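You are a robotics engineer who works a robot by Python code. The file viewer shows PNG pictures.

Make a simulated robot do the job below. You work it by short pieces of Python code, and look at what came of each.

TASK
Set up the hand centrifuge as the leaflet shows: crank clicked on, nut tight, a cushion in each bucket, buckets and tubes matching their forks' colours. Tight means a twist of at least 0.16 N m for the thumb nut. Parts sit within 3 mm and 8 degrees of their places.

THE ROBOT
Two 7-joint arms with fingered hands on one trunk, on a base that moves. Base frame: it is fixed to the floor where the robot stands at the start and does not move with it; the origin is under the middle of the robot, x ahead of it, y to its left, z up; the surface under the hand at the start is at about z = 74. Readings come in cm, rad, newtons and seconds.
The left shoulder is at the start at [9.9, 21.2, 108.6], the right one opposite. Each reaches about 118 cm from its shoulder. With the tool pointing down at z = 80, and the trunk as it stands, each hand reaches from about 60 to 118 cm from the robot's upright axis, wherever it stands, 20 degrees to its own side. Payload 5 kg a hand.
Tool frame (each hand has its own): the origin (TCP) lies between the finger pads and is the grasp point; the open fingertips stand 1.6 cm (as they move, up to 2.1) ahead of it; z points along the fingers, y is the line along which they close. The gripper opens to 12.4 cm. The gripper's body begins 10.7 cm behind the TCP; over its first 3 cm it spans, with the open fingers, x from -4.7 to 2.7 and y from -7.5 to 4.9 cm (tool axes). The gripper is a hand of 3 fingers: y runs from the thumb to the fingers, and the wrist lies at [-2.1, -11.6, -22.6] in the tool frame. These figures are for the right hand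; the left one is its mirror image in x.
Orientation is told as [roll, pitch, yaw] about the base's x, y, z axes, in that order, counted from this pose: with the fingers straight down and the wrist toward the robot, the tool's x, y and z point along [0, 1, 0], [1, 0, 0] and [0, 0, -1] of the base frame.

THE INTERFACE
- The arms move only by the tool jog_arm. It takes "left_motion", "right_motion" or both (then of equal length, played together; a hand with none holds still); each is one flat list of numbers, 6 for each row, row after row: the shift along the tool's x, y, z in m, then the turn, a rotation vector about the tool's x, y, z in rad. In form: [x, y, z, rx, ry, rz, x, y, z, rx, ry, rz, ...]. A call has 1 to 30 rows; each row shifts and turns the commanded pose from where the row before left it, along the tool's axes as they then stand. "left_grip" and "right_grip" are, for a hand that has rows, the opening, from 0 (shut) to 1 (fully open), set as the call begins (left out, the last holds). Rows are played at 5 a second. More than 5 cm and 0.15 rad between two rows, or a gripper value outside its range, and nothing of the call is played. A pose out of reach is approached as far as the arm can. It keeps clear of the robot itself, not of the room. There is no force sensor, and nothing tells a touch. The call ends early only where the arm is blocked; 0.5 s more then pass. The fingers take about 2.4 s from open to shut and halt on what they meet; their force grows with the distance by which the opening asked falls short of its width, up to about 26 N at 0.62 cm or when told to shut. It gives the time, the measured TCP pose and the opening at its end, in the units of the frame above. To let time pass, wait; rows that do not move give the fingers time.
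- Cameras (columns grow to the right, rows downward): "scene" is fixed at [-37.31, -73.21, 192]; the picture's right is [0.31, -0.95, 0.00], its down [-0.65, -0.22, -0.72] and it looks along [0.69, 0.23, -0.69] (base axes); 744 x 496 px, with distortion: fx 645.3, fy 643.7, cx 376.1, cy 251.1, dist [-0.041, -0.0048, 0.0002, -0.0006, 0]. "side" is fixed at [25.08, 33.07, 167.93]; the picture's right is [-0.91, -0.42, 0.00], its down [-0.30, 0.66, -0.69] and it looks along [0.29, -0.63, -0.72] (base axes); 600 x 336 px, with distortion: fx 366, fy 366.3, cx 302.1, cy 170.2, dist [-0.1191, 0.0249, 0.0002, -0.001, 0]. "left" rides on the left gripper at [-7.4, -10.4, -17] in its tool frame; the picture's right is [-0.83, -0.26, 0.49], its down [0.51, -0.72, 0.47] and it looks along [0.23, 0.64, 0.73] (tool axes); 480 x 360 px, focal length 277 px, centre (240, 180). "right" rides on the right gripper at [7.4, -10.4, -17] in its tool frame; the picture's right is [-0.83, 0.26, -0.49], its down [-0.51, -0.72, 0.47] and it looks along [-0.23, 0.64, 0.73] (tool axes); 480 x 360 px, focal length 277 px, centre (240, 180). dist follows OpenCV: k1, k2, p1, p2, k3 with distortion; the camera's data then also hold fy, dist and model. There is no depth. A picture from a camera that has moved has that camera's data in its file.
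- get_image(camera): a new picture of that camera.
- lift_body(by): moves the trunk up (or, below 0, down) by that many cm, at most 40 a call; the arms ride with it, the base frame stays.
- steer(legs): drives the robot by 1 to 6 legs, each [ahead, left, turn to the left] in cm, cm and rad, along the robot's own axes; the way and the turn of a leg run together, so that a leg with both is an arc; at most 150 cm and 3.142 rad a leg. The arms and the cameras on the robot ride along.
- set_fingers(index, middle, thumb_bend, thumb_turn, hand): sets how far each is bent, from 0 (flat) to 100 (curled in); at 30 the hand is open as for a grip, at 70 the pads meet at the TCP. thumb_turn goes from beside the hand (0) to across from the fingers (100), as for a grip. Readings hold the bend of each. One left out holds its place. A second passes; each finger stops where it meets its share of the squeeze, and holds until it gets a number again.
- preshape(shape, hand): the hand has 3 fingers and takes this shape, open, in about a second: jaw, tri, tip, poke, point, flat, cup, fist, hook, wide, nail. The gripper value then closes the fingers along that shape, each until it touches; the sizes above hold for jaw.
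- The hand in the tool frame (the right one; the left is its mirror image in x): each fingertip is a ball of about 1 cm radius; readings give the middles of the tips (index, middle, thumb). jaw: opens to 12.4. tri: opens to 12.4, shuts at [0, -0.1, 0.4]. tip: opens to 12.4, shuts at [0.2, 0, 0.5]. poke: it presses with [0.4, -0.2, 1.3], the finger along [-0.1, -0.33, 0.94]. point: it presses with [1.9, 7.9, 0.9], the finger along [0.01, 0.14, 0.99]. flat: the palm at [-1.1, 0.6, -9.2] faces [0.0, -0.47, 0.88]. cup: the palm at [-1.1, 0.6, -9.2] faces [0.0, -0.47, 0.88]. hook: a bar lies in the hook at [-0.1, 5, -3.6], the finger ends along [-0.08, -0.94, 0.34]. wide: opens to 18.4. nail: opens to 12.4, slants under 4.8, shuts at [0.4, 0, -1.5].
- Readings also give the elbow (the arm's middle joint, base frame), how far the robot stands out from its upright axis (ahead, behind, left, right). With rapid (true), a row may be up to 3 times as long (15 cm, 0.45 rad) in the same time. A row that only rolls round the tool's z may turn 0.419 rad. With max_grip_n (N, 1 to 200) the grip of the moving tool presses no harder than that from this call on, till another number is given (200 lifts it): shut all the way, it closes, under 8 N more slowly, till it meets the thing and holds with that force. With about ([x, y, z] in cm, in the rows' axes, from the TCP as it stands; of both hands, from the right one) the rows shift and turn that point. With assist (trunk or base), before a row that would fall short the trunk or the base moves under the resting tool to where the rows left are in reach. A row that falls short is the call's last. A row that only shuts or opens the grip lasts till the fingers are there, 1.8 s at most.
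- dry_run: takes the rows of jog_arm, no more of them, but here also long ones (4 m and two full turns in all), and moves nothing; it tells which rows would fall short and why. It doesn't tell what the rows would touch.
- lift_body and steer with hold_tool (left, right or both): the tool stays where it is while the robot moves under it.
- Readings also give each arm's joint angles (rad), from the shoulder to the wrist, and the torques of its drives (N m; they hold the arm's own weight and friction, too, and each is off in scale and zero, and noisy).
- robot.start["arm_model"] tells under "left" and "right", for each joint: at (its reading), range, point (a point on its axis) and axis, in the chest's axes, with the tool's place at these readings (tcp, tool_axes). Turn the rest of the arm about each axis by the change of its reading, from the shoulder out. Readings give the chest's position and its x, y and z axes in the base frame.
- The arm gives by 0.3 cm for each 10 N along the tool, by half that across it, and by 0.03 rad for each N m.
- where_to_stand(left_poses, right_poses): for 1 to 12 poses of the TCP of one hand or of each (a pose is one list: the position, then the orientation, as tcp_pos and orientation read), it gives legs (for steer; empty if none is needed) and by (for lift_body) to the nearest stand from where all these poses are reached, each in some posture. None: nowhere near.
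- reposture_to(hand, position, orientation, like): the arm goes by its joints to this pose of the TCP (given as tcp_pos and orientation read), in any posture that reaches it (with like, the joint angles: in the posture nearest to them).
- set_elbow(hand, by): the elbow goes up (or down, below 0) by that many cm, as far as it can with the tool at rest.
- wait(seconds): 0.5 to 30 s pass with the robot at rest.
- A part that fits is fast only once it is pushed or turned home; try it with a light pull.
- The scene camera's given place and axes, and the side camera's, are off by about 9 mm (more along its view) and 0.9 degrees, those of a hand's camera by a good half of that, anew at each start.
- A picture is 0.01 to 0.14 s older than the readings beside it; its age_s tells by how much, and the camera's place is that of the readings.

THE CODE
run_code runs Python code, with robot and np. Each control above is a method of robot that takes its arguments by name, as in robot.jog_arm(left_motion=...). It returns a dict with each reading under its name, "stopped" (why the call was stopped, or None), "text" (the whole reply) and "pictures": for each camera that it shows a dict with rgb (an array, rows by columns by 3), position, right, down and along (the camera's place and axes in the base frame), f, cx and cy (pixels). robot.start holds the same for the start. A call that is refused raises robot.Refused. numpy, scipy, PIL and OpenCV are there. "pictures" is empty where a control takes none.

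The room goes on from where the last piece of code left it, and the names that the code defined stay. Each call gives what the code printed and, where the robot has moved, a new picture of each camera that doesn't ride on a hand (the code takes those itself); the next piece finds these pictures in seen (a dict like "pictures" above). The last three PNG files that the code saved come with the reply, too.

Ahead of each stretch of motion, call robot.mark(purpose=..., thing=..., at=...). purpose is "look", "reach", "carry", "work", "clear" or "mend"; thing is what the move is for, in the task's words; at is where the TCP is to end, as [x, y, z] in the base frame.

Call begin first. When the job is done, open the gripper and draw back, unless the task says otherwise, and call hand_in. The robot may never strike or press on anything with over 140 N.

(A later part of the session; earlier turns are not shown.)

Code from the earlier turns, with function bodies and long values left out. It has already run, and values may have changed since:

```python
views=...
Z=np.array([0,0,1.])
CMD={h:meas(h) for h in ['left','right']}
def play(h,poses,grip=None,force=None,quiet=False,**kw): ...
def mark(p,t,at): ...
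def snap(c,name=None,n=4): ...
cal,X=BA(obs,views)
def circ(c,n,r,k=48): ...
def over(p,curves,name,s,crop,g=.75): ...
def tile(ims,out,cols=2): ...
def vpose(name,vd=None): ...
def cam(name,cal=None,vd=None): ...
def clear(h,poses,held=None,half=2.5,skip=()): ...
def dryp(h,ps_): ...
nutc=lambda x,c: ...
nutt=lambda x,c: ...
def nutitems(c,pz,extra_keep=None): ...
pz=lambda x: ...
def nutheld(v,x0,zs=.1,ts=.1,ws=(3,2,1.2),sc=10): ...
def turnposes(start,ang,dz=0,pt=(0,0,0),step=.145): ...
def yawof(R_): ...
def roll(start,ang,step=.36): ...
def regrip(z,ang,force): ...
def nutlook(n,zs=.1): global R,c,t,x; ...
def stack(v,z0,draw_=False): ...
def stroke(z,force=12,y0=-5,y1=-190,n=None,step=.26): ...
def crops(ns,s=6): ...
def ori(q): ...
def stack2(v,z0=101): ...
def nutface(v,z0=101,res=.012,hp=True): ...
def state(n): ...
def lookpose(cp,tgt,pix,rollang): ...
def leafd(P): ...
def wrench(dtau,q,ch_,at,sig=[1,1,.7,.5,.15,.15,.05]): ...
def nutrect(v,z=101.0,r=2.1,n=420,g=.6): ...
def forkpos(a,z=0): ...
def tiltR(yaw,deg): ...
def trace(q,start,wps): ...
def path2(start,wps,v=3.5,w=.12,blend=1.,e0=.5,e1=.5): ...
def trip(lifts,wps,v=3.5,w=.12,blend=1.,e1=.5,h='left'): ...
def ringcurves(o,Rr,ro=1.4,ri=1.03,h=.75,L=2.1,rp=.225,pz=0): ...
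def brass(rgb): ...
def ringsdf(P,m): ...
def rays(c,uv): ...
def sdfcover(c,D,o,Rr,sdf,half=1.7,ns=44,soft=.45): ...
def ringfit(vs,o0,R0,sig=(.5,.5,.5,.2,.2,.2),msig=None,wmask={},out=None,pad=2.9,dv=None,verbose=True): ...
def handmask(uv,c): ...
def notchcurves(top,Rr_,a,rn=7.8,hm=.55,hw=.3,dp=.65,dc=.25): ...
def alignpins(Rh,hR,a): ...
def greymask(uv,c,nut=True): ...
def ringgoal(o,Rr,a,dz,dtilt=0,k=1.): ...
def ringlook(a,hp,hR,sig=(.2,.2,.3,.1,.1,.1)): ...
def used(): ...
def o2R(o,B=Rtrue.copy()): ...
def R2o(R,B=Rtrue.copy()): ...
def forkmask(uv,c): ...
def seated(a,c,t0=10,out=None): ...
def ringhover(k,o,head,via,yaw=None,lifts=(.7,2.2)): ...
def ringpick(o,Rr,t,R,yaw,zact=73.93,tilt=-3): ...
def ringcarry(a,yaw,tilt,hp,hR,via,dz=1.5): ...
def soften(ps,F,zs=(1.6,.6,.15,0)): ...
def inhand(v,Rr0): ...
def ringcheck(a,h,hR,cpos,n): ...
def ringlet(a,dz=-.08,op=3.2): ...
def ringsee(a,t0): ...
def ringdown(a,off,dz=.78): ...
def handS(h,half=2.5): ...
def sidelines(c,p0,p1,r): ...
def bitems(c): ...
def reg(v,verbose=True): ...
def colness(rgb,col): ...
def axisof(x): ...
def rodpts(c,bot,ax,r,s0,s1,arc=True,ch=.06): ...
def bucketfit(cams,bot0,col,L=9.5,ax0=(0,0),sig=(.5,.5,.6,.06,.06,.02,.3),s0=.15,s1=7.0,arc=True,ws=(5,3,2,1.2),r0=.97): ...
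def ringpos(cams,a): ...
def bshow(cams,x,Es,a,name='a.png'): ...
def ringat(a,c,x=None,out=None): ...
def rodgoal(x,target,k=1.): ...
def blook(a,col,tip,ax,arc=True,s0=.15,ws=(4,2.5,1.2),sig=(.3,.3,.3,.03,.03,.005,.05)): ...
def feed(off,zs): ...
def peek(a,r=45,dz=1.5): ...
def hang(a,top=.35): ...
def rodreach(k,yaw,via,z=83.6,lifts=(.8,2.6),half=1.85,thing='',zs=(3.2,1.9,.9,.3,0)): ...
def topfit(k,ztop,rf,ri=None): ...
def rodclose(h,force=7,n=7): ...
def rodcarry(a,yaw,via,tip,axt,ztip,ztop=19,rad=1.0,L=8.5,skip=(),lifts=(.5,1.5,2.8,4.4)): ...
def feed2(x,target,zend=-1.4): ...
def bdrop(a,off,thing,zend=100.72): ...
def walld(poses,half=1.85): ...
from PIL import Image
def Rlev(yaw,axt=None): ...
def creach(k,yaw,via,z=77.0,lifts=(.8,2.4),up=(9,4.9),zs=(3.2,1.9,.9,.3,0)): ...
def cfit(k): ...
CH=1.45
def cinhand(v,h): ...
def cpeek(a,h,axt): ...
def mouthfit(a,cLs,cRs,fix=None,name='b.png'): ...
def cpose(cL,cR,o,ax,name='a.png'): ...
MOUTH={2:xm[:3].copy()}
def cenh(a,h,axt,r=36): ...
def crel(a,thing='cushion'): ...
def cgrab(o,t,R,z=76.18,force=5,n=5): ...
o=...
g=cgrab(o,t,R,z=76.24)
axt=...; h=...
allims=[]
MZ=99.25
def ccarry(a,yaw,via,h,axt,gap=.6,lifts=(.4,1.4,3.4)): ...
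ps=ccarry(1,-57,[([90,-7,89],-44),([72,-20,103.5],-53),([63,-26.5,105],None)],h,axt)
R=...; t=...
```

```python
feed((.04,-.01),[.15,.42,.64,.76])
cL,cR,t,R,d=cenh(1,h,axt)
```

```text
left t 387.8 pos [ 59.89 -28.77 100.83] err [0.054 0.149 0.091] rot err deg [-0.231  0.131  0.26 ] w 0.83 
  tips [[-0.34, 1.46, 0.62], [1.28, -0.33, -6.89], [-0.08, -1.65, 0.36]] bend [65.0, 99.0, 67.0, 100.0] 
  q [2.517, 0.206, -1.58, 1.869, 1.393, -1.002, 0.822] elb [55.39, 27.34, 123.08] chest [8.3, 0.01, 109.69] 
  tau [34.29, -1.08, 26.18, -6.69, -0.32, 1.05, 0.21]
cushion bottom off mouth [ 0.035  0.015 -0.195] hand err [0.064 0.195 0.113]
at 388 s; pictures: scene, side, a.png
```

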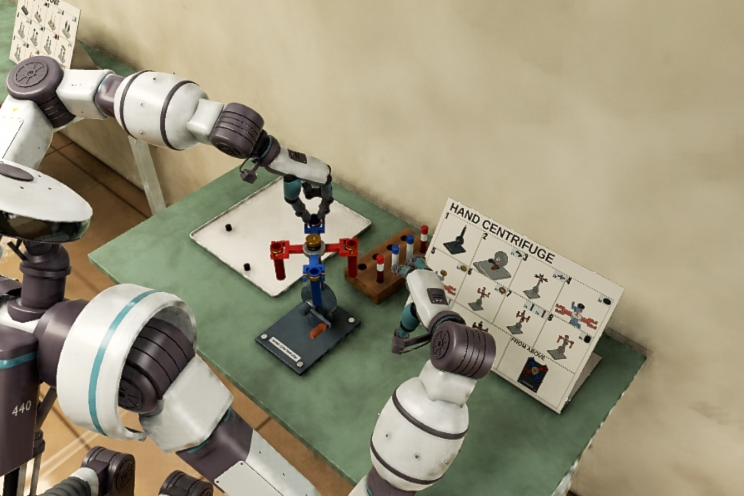

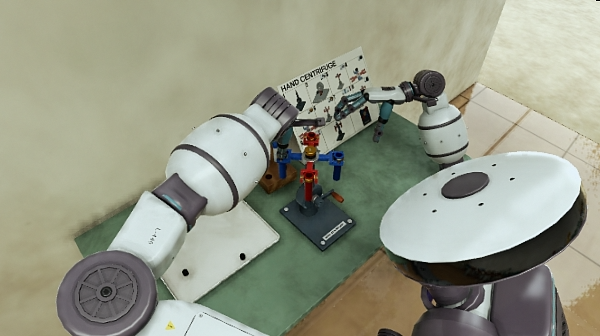

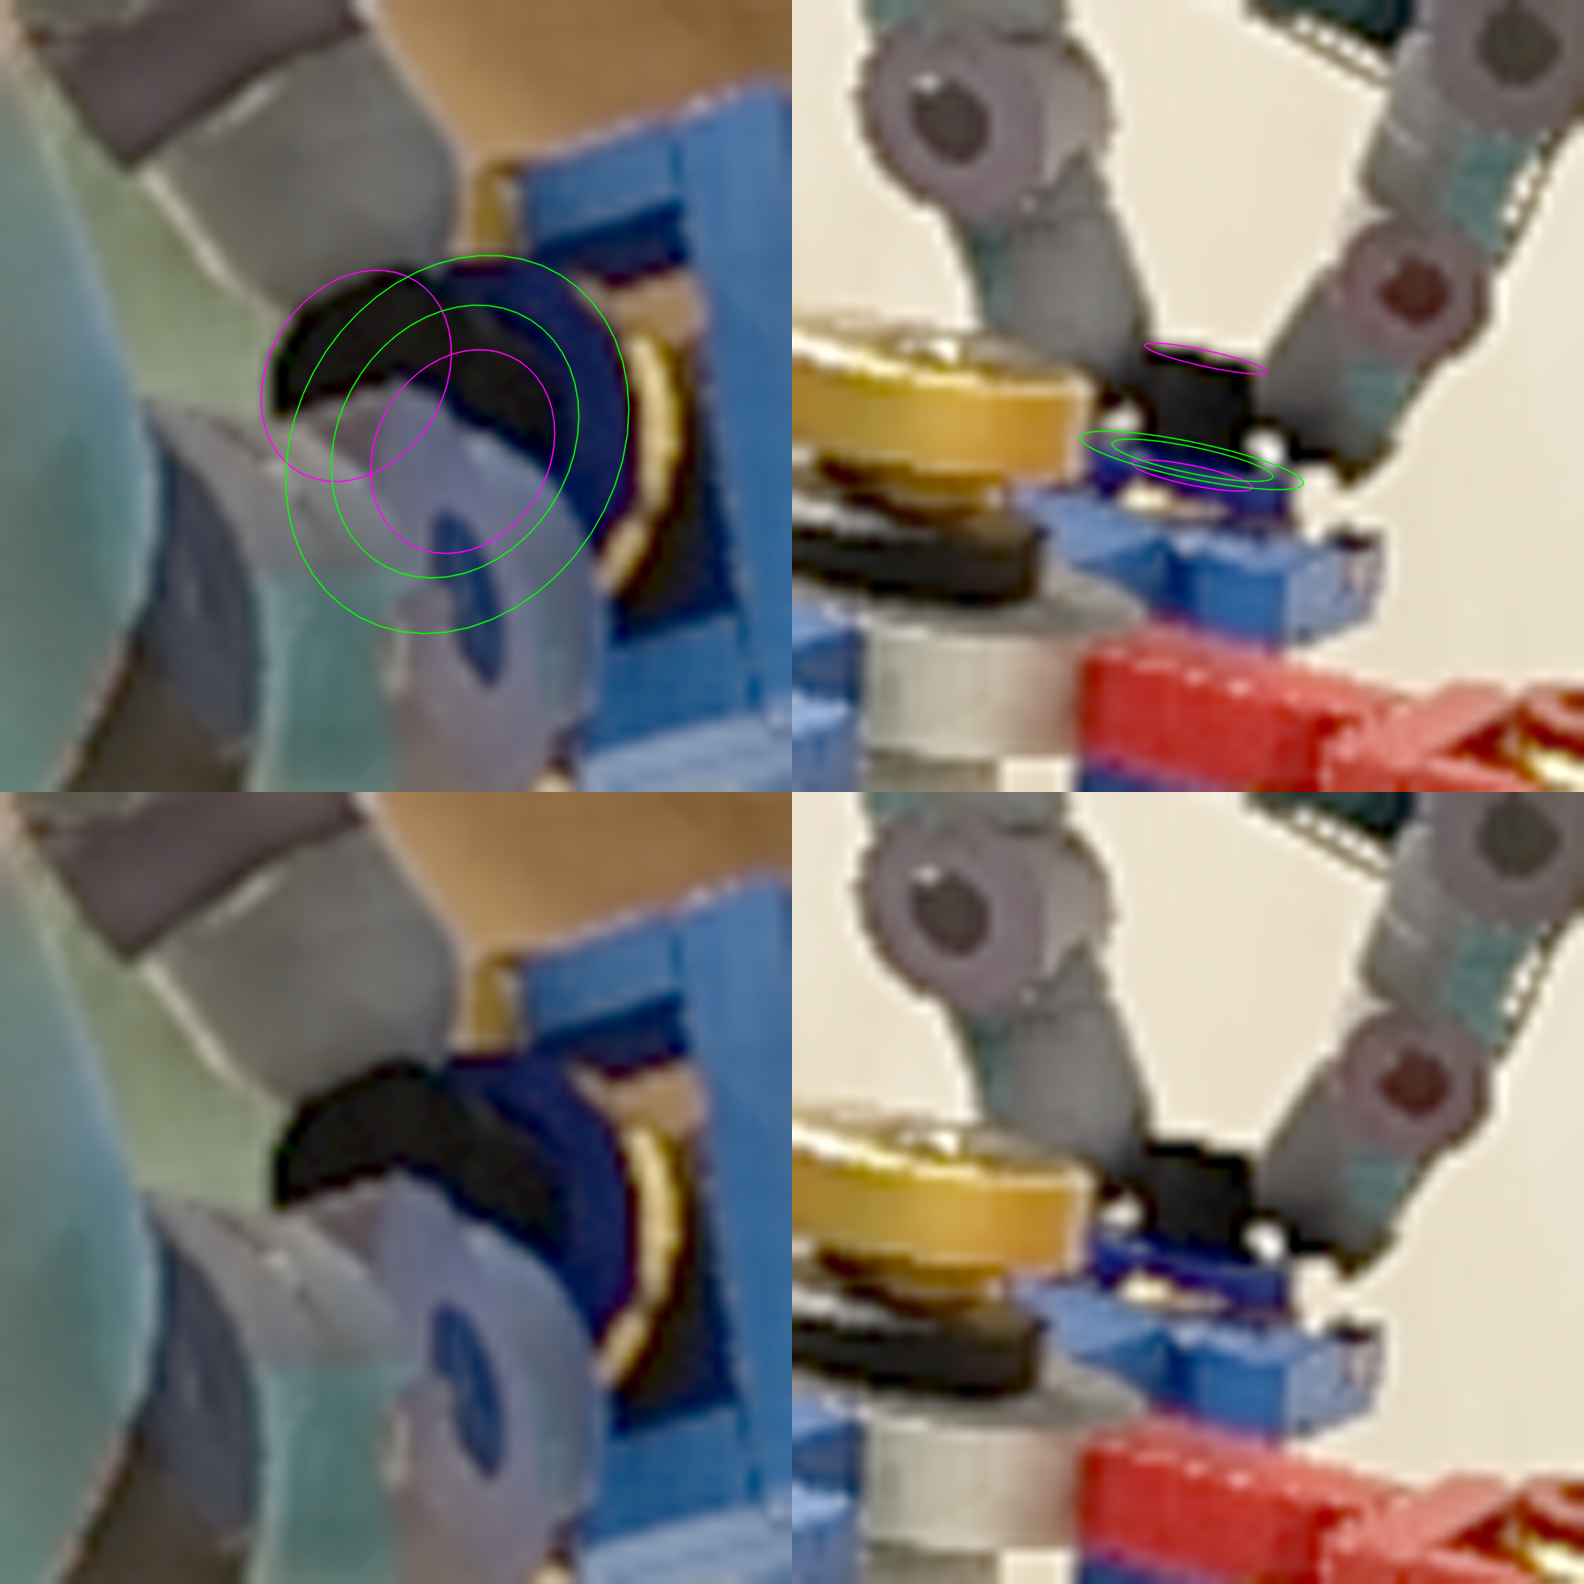

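```python
cL,cR,t,R=crel(1)
over(cL,[],'b.png',3,(0,0,480,360),g=.6);
```

```text
left t 389.7 pos [ 59.88 -28.77 100.86] err [0.044 0.149 0.121] rot err deg [-0.231  0.131  0.26 ] w 3.57 
  tips [[0.01, 2.78, 0.43], [1.31, -0.33, -5.82], [-0.01, -2.8, 0.45]] bend [58.0, 94.0, 59.0, 100.0] 
  q [2.517, 0.206, -1.58, 1.869, 1.393, -1.002, 0.822] elb [55.39, 27.34, 123.08] chest [8.3, 0.01, 109.69] 
  tau [34.09, -1.87, 24.54, -6.71, -0.47, 0.84, 0.09]
B200 rotor [ 52.441 -31.547  98.867] tilt deg [-0.043 -0.132] yaw -68.81356049253885 sd [0.005 0.007 0.019] [0.119 0.086 0.036] n [np.int64(223)] rest [-0.062] res 0.3038892693579278
RB200 rotor [ 52.271 -31.831  98.784] tilt deg [ 0.218 -0.014] yaw -68.65877458813047 sd [0.081 0.07  0.027] [0.04  0.044 0.03 ] n [np.int64(85)] rest [0.019] res 0.21723673343743483
at 390 s; pictures: scene, side, a.png, b.png
```

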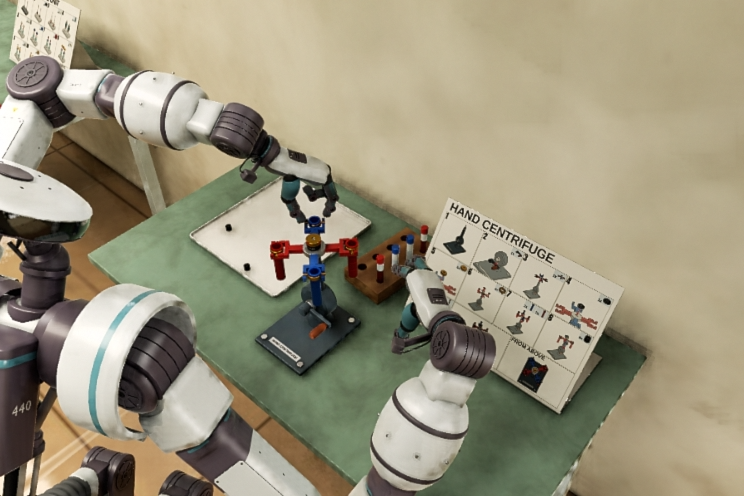

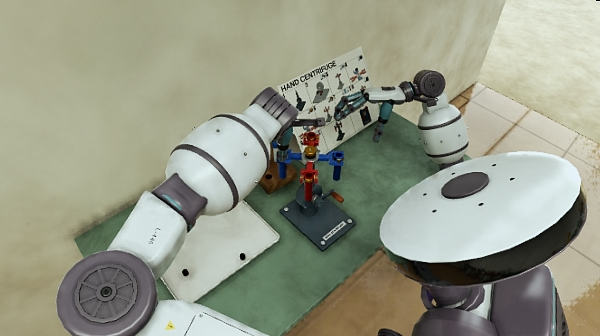

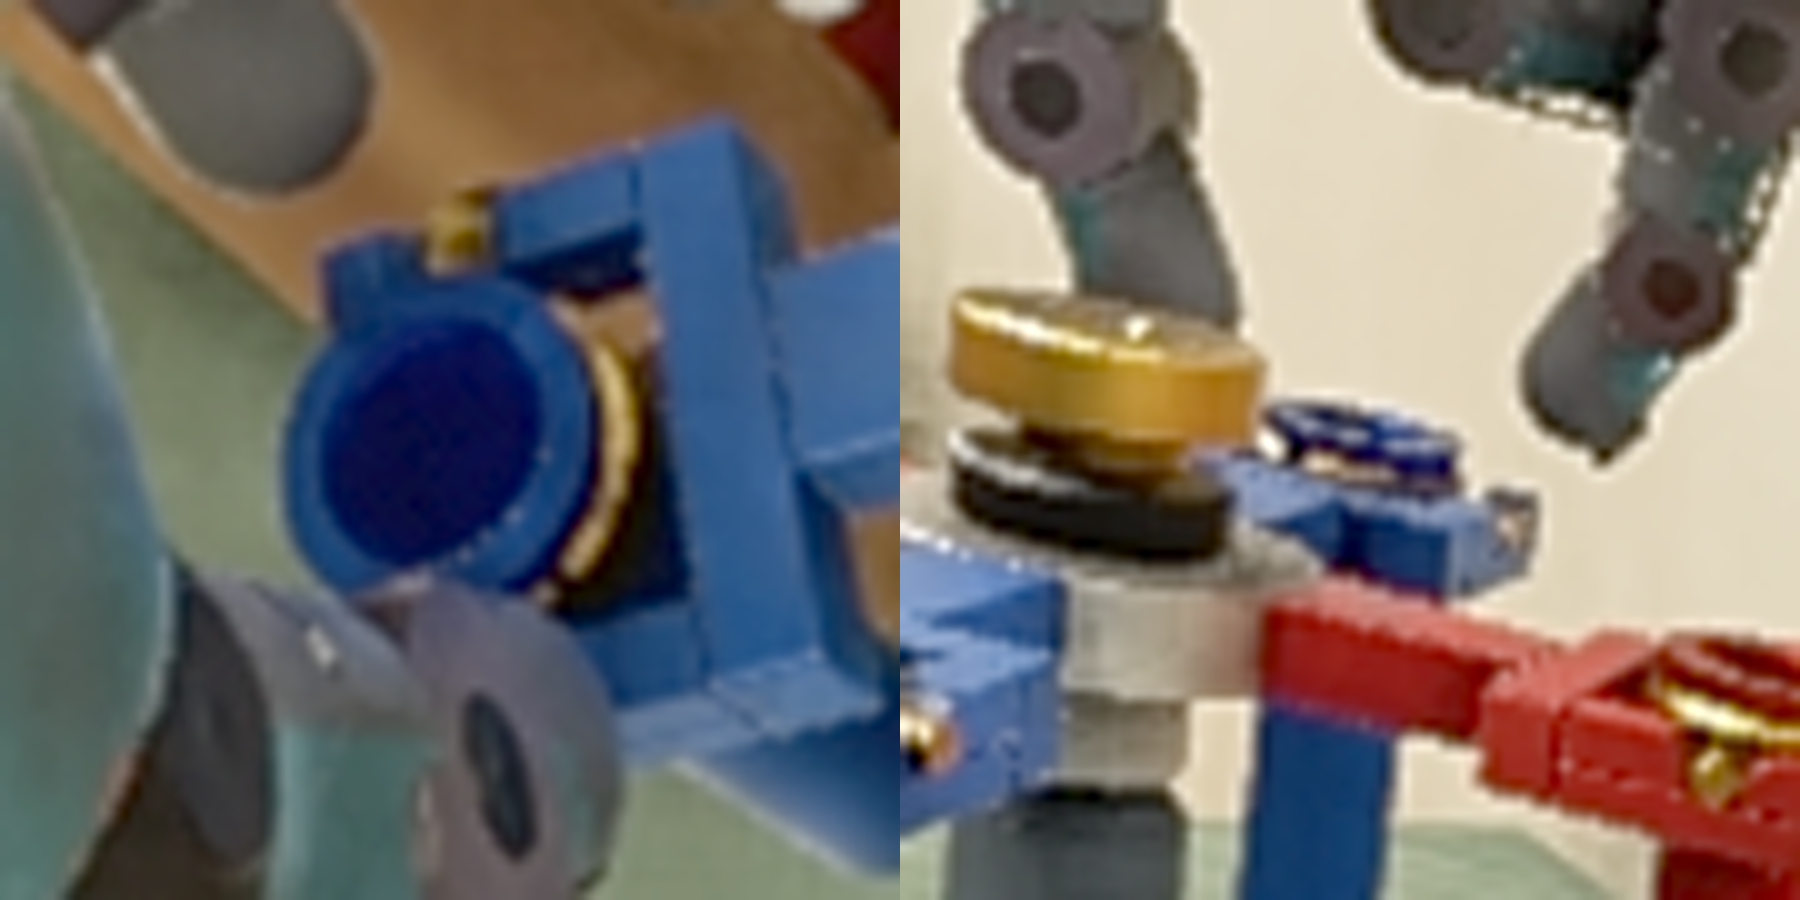

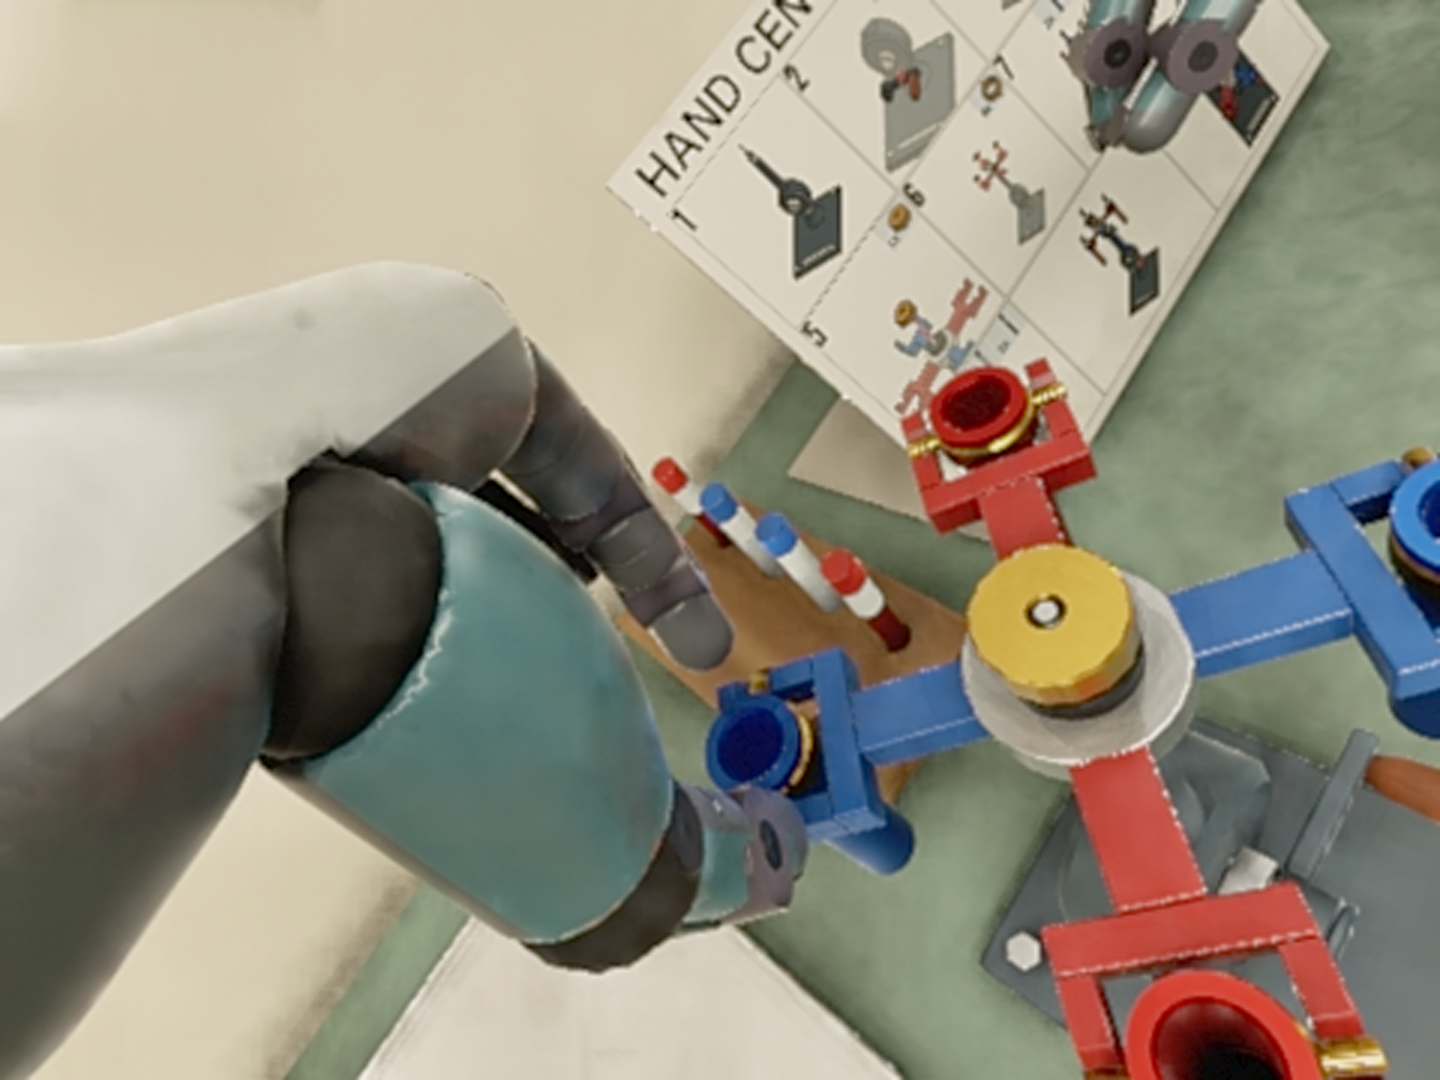

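```python
R0=CMD['left'][1]
ps=creach('cushD',-62,[(np.array([63,-22.5,104.]),R0),(np.array([71.5,-3,95.]),Rlev(-62))])
if ps:
    mark('reach','cushion',ps[-1][0]);play('left',ps,grip=3.5/12.4,force=200);o,t,R=cfit('cushD')
    if np.linalg.norm((o-X['cushD'])[:2])<.4:
        g=cgrab(o,t,R,z=76.24)
        if g: h,axt=g
```

```text
20 [((1.0, 17), 'table'), ((3.3, 0), 'bk1'), ((3.7, 0), 'pr1-1'), ((3.7, 0), 'pr11')] wall 27.8
left t 394.2 pos [75.08  3.44 76.9 ] err [ 0.111 -0.128 -0.1  ] rot err deg [-0.291 -0.141  0.006] w 3.57 
  tips [[0.01, 2.78, 0.43], [1.3, -0.43, -5.68], [-0.01, -2.8, 0.45]] bend [58.0, 93.0, 59.0, 100.0] 
  q [2.119, 0.773, -1.672, 1.822, 1.494, -0.735, -0.033] elb [46.26, 52.18, 105.29] chest [8.16, -0.06, 109.89] 
  tau [35.69, -3.33, 25.65, -0.38, 0.47, 1.42, 0.23]
cushD top [74.846  3.613 76.02 ] r 0.782 in tool [-0.178 -0.305  0.923] hand err [ 0.154 -0.097 -0.042] [43]
before closing: z 76.09 off [0.03 0.04 0.  ]
left t 396.3 pos [74.89  3.54 76.02] err [-0.028 -0.105 -0.22 ] rot err deg [-0.291 -0.141  0.006] w 1.81 
  tips [[-0.23, 1.6, 0.38], [1.22, -0.28, -6.88], [-0.04, -1.65, 0.25]] bend [66.0, 100.0, 65.0, 100.0] 
  q [2.117, 0.773, -1.688, 1.82, 1.491, -0.717, -0.035] elb [46.71, 51.83, 105.41] chest [8.15, -0.06, 109.93] 
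  tau [36.3, -5.05, 26.28, -1.22, 0.69, 1.06, 0.15]
top in tool [-0.099 -0.016  0.079] z 76.09976640024095
top in tool [-0.202 -0.045  0.082] 42
at 396 s; pictures: scene, side, a.png, b.png
```

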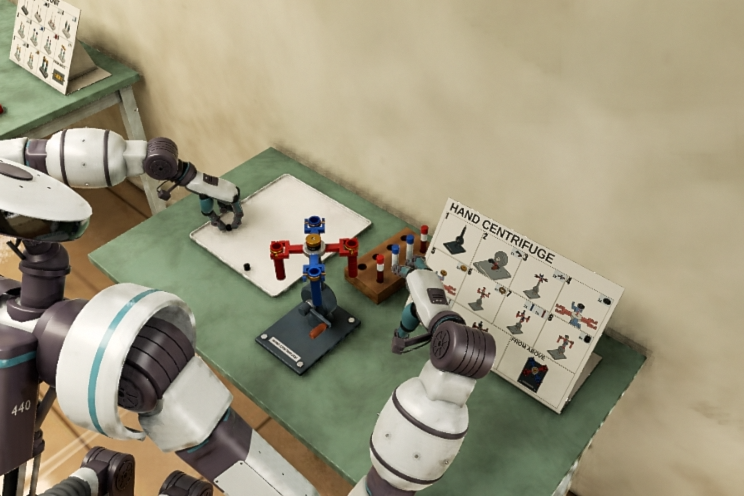

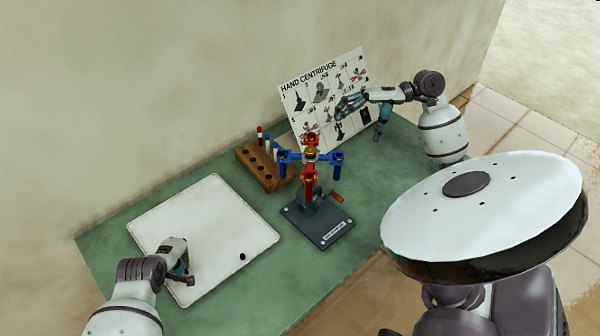

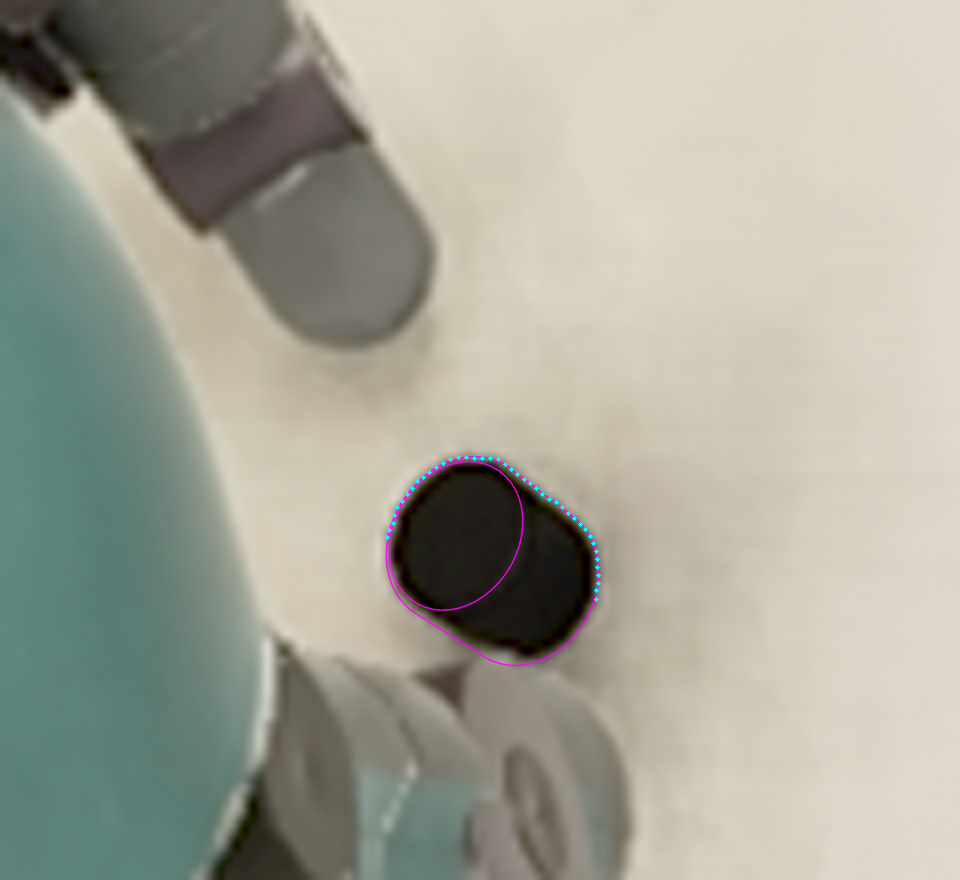

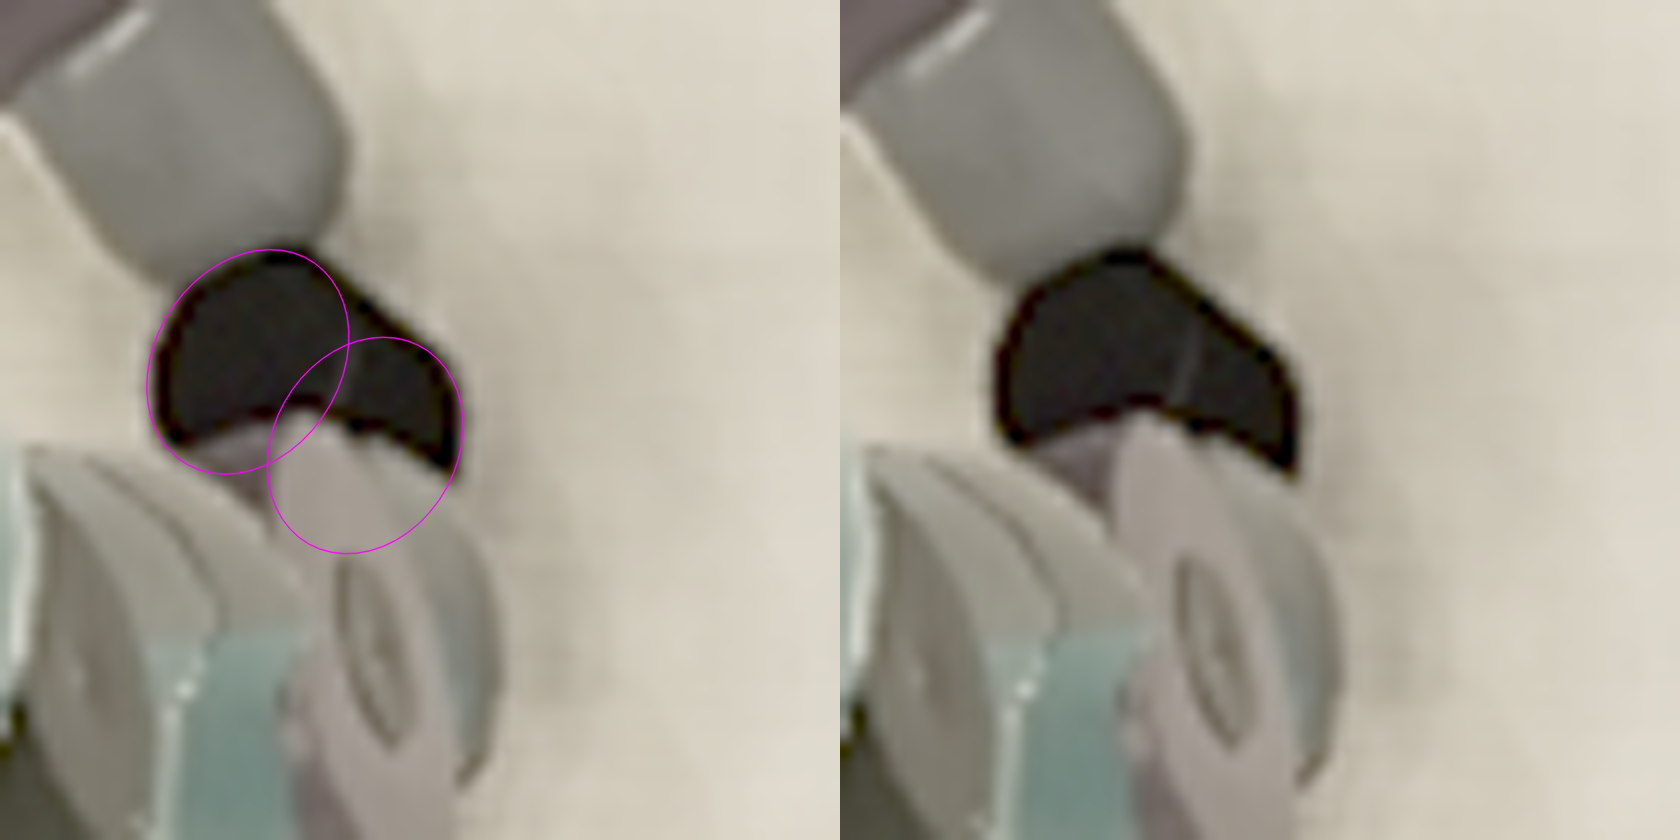

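```python
r=robot.get_image(camera='left')
print({k:r[k] for k in r if k.startswith('left') or k=='clock'})
v='C%d'%len(views);snap('left',v,n=8);c=cam(v)
over(c,[],'a.png',12,(220,210,290,280),g=.45);
```

```text
{}
at 396 s; pictures: a.png
```

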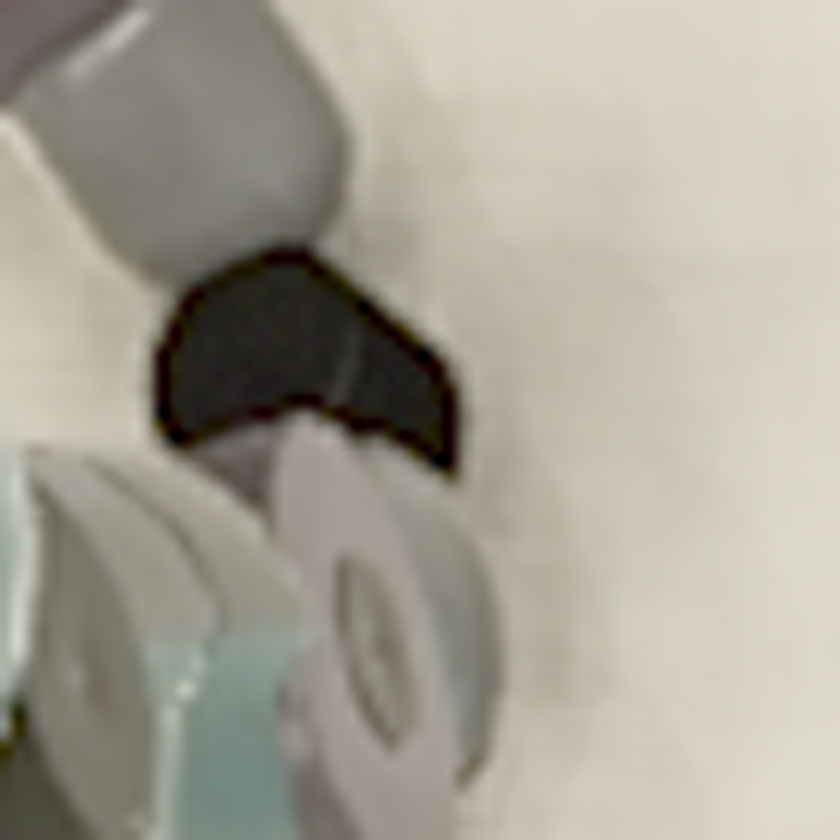

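```python
p,Rg=CMD['left'];mark('carry','cushion',MOUTH[3]+Z*1.6)
play('left',[(p+Z*z,Rg) for z in(.15,.25,.3,.5,1.0,1.6)],grip=0,force=5)
v='C%d'%len(views);snap('left',v,n=8);t2,R2=vpose(v);c=cam(v);o2=t2+R2@h
tile([over(c,q,None,12,(220,210,290,280),g=.45) for q in([circ(o2,Z,.7),circ(o2-Z*CH,Z,.7)],[])],'b.png')
```

```text
left t 397.8 pos [74.99  3.64 77.93] err [ 0.072 -0.005  0.09 ] rot err deg [-0.136 -0.189  0.126] w 1.82 
  tips [[-0.23, 1.6, 0.38], [1.22, -0.28, -6.88], [-0.04, -1.65, 0.25]] bend [66.0, 100.0, 65.0, 100.0] 
  q [2.131, 0.778, -1.674, 1.829, 1.503, -0.738, -0.031] elb [46.29, 51.84, 105.76] chest [8.14, -0.05, 109.93] 
  tau [35.72, -4.74, 26.16, -0.06, 0.77, 1.14, 0.1]
at 398 s; pictures: scene, side, b.png
```

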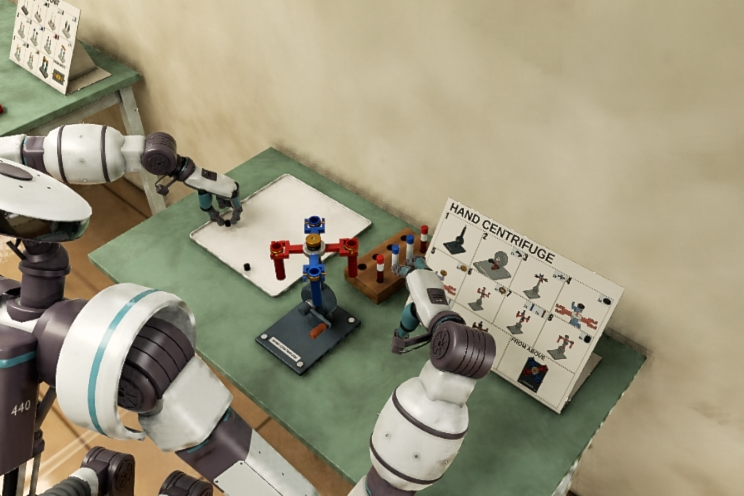

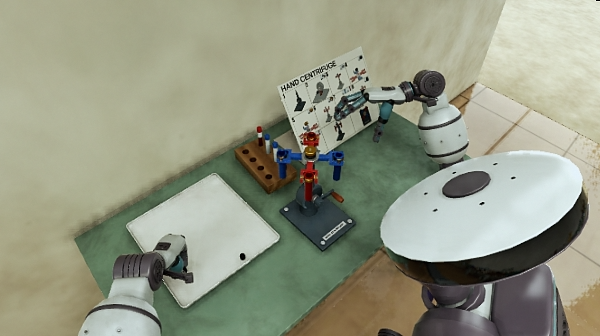

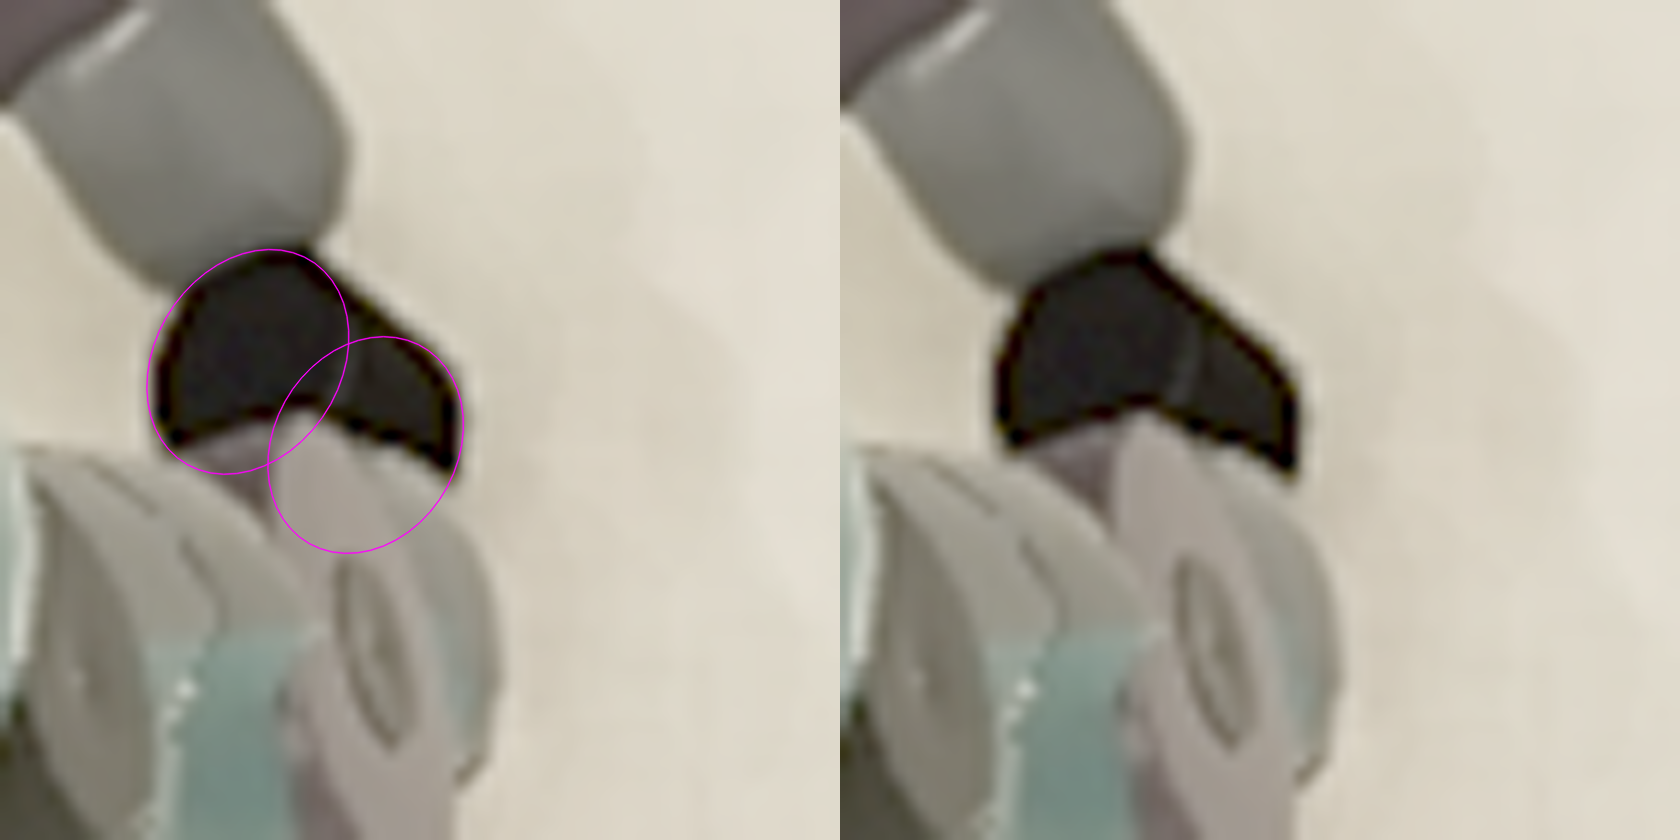

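```python
h,axt=cinhand(v,h)
ps=ccarry(3,-62,[([71,-1,90],None),([56,-18,104.5],None),([47.5,-30.5,105.3],None)],h,axt,lifts=(1.0,3.0))
if ps:
    mark('carry','cushion',ps[-1][0]-Z*.75);play('left',ps);cL,cR,t,R,d=cenh(3,h,axt,r=40)
```

```text
top in tool [-0.191 -0.055  0.091] 42
22 [((2.8, 13), ('hand', 'nut')), ((3.2, 15), ('held', 'bk3')), ((3.4, 13), ('hand', 'stud')), ((3.5, 15), ('hand', 'bk3'))]
left t 402.8 pos [ 45.57 -34.75 101.52] err [ 0.105 -0.153  0.186] rot err deg [-0.304 -0.233  0.069] w 1.84 
  tips [[-0.23, 1.6, 0.38], [1.22, -0.28, -6.88], [-0.11, -1.56, 0.31]] bend [66.0, 100.0, 65.0, 100.0] 
  q [2.585, 0.049, -1.538, 2.009, 1.332, -1.042, 1.068] elb [53.93, 19.89, 126.92] chest [8.22, -0.06, 110.0] 
  tau [27.91, 2.13, 24.04, -6.64, -0.67, 0.82, 0.09]
cushion bottom off mouth [ 0.174 -0.156  0.56 ] hand err [ 0.062 -0.088  0.111]
at 403 s; pictures: scene, side, a.png
```

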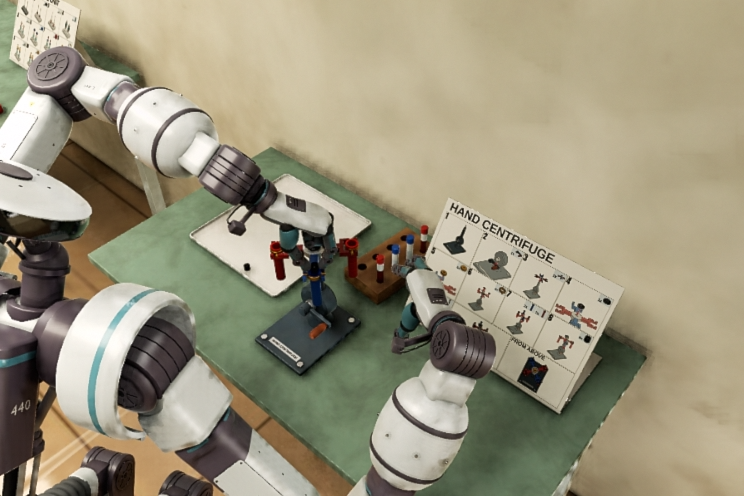

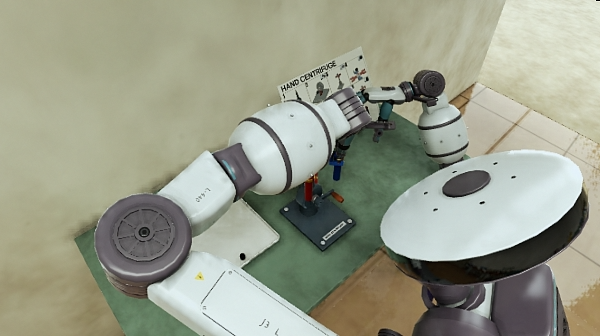

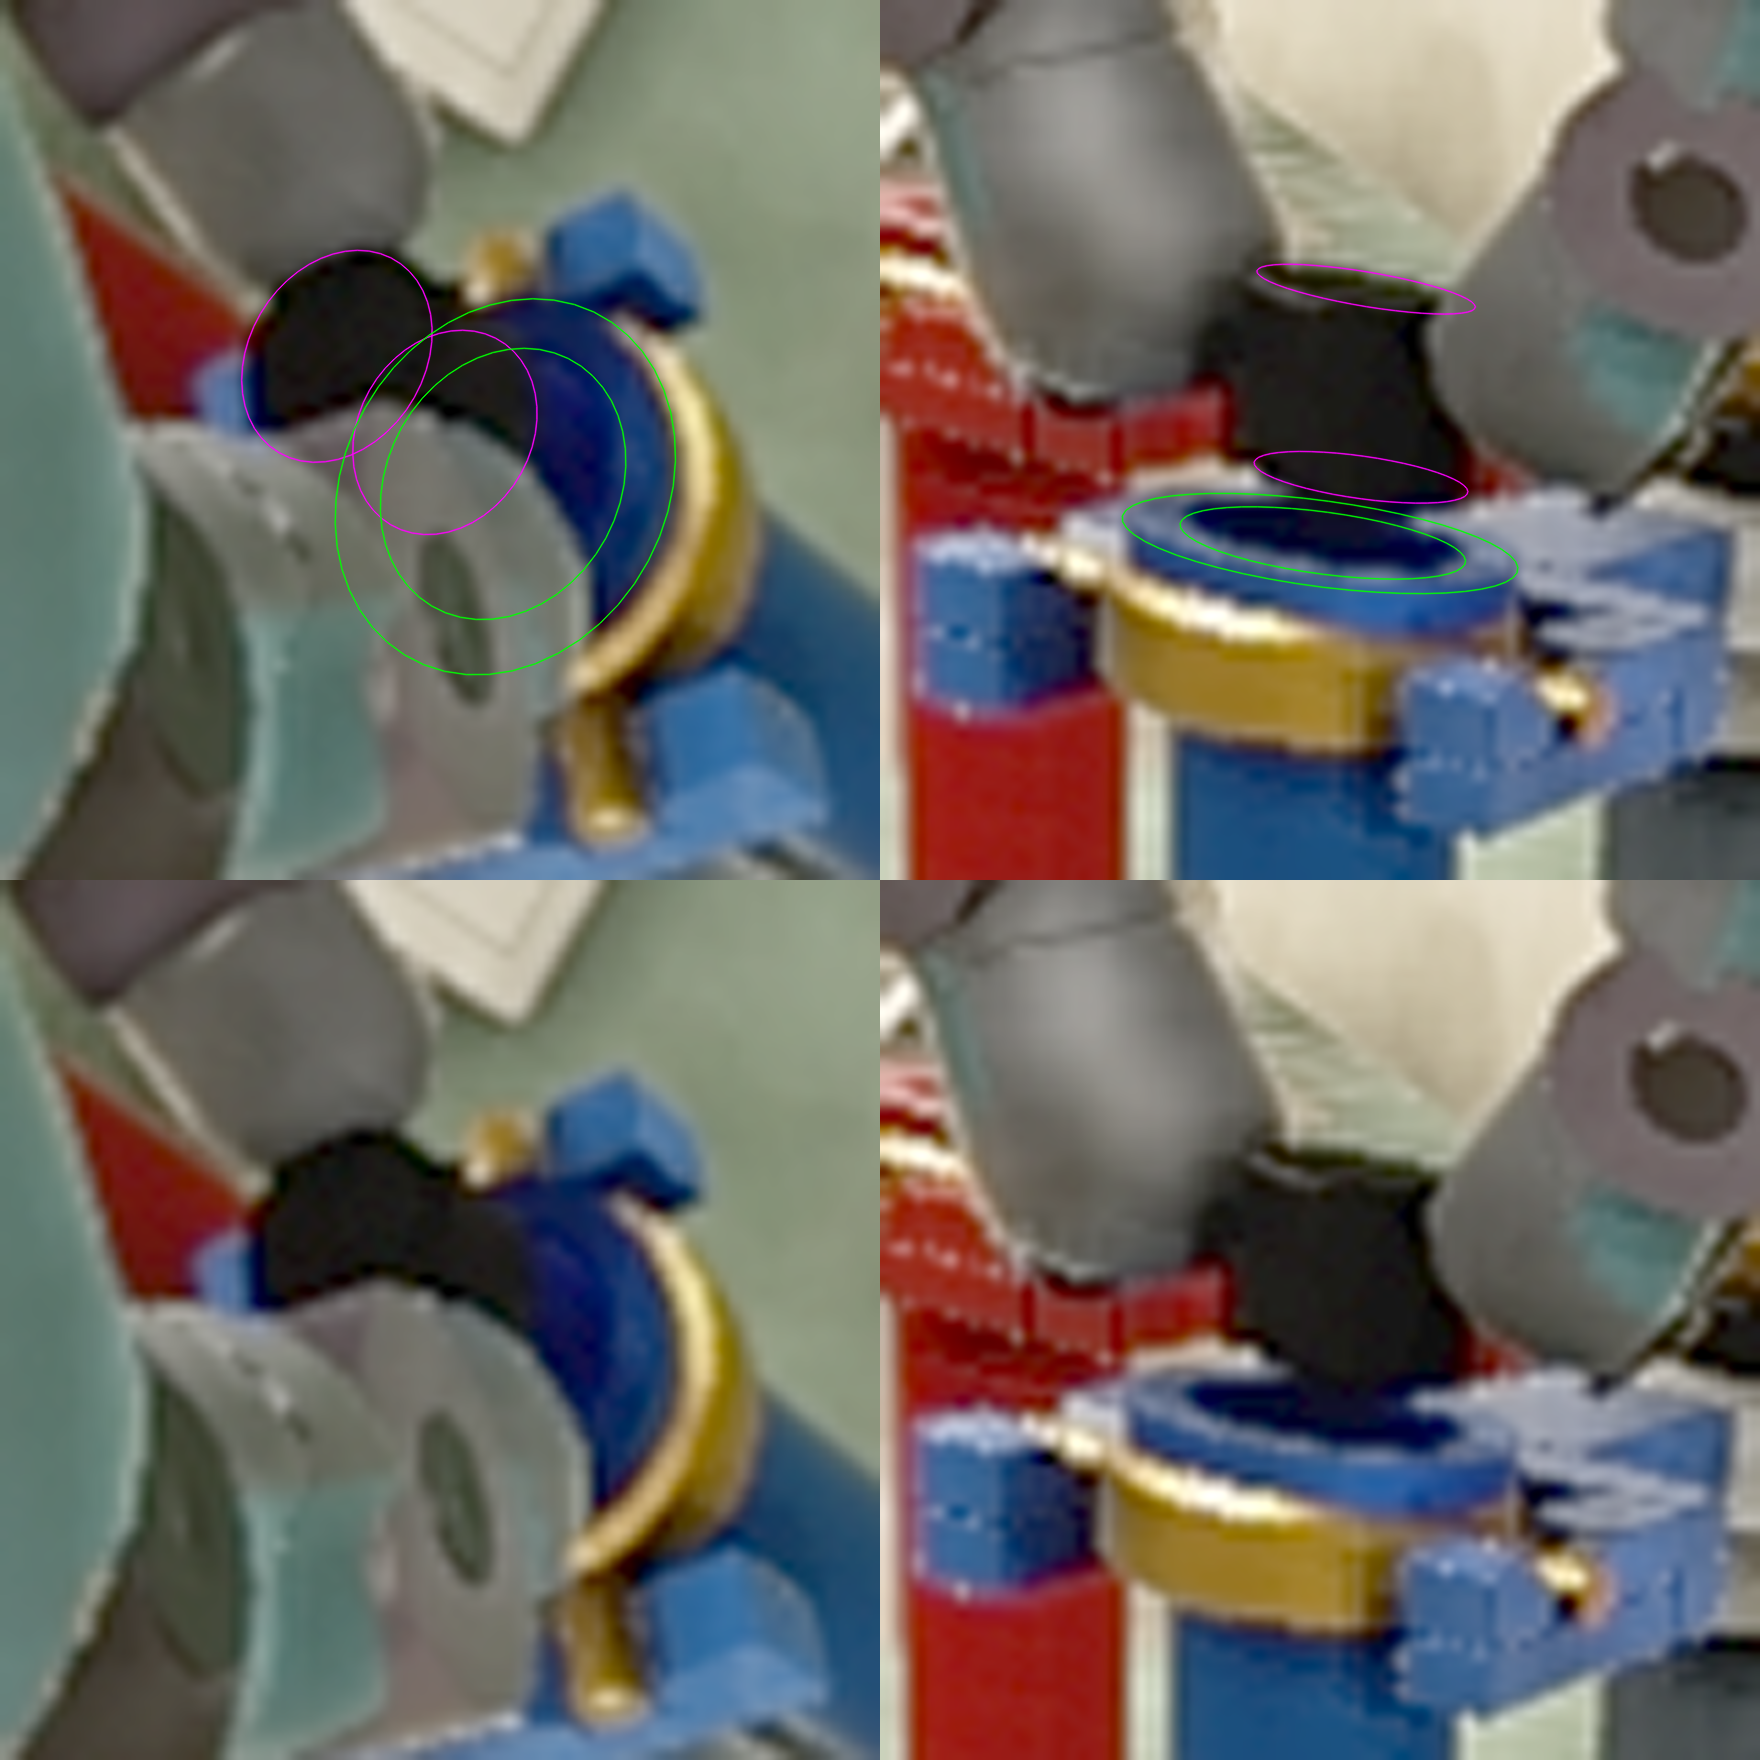

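```python
feed((.12,-.10),[.12,.36,.55,.66])
cL,cR,t,R,d=cenh(3,h,axt,r=40)
```

```text
left t 403.7 pos [ 45.51 -34.5  100.77] err [ 0.165 -0.003  0.096] rot err deg [-0.358 -0.132  0.063] w 1.84 
  tips [[-0.23, 1.6, 0.38], [1.22, -0.28, -6.88], [-0.11, -1.56, 0.31]] bend [66.0, 100.0, 65.0, 100.0] 
  q [2.576, 0.051, -1.546, 2.018, 1.318, -1.038, 1.077] elb [54.42, 20.0, 126.62] chest [8.19, -0.06, 110.0] 
  tau [31.51, -0.11, 24.65, -7.96, -0.52, 0.86, 0.26]
cushion bottom off mouth [ 0.148 -0.023 -0.137] hand err [0.141 0.027 0.084]
at 404 s; pictures: scene, side, a.png
```

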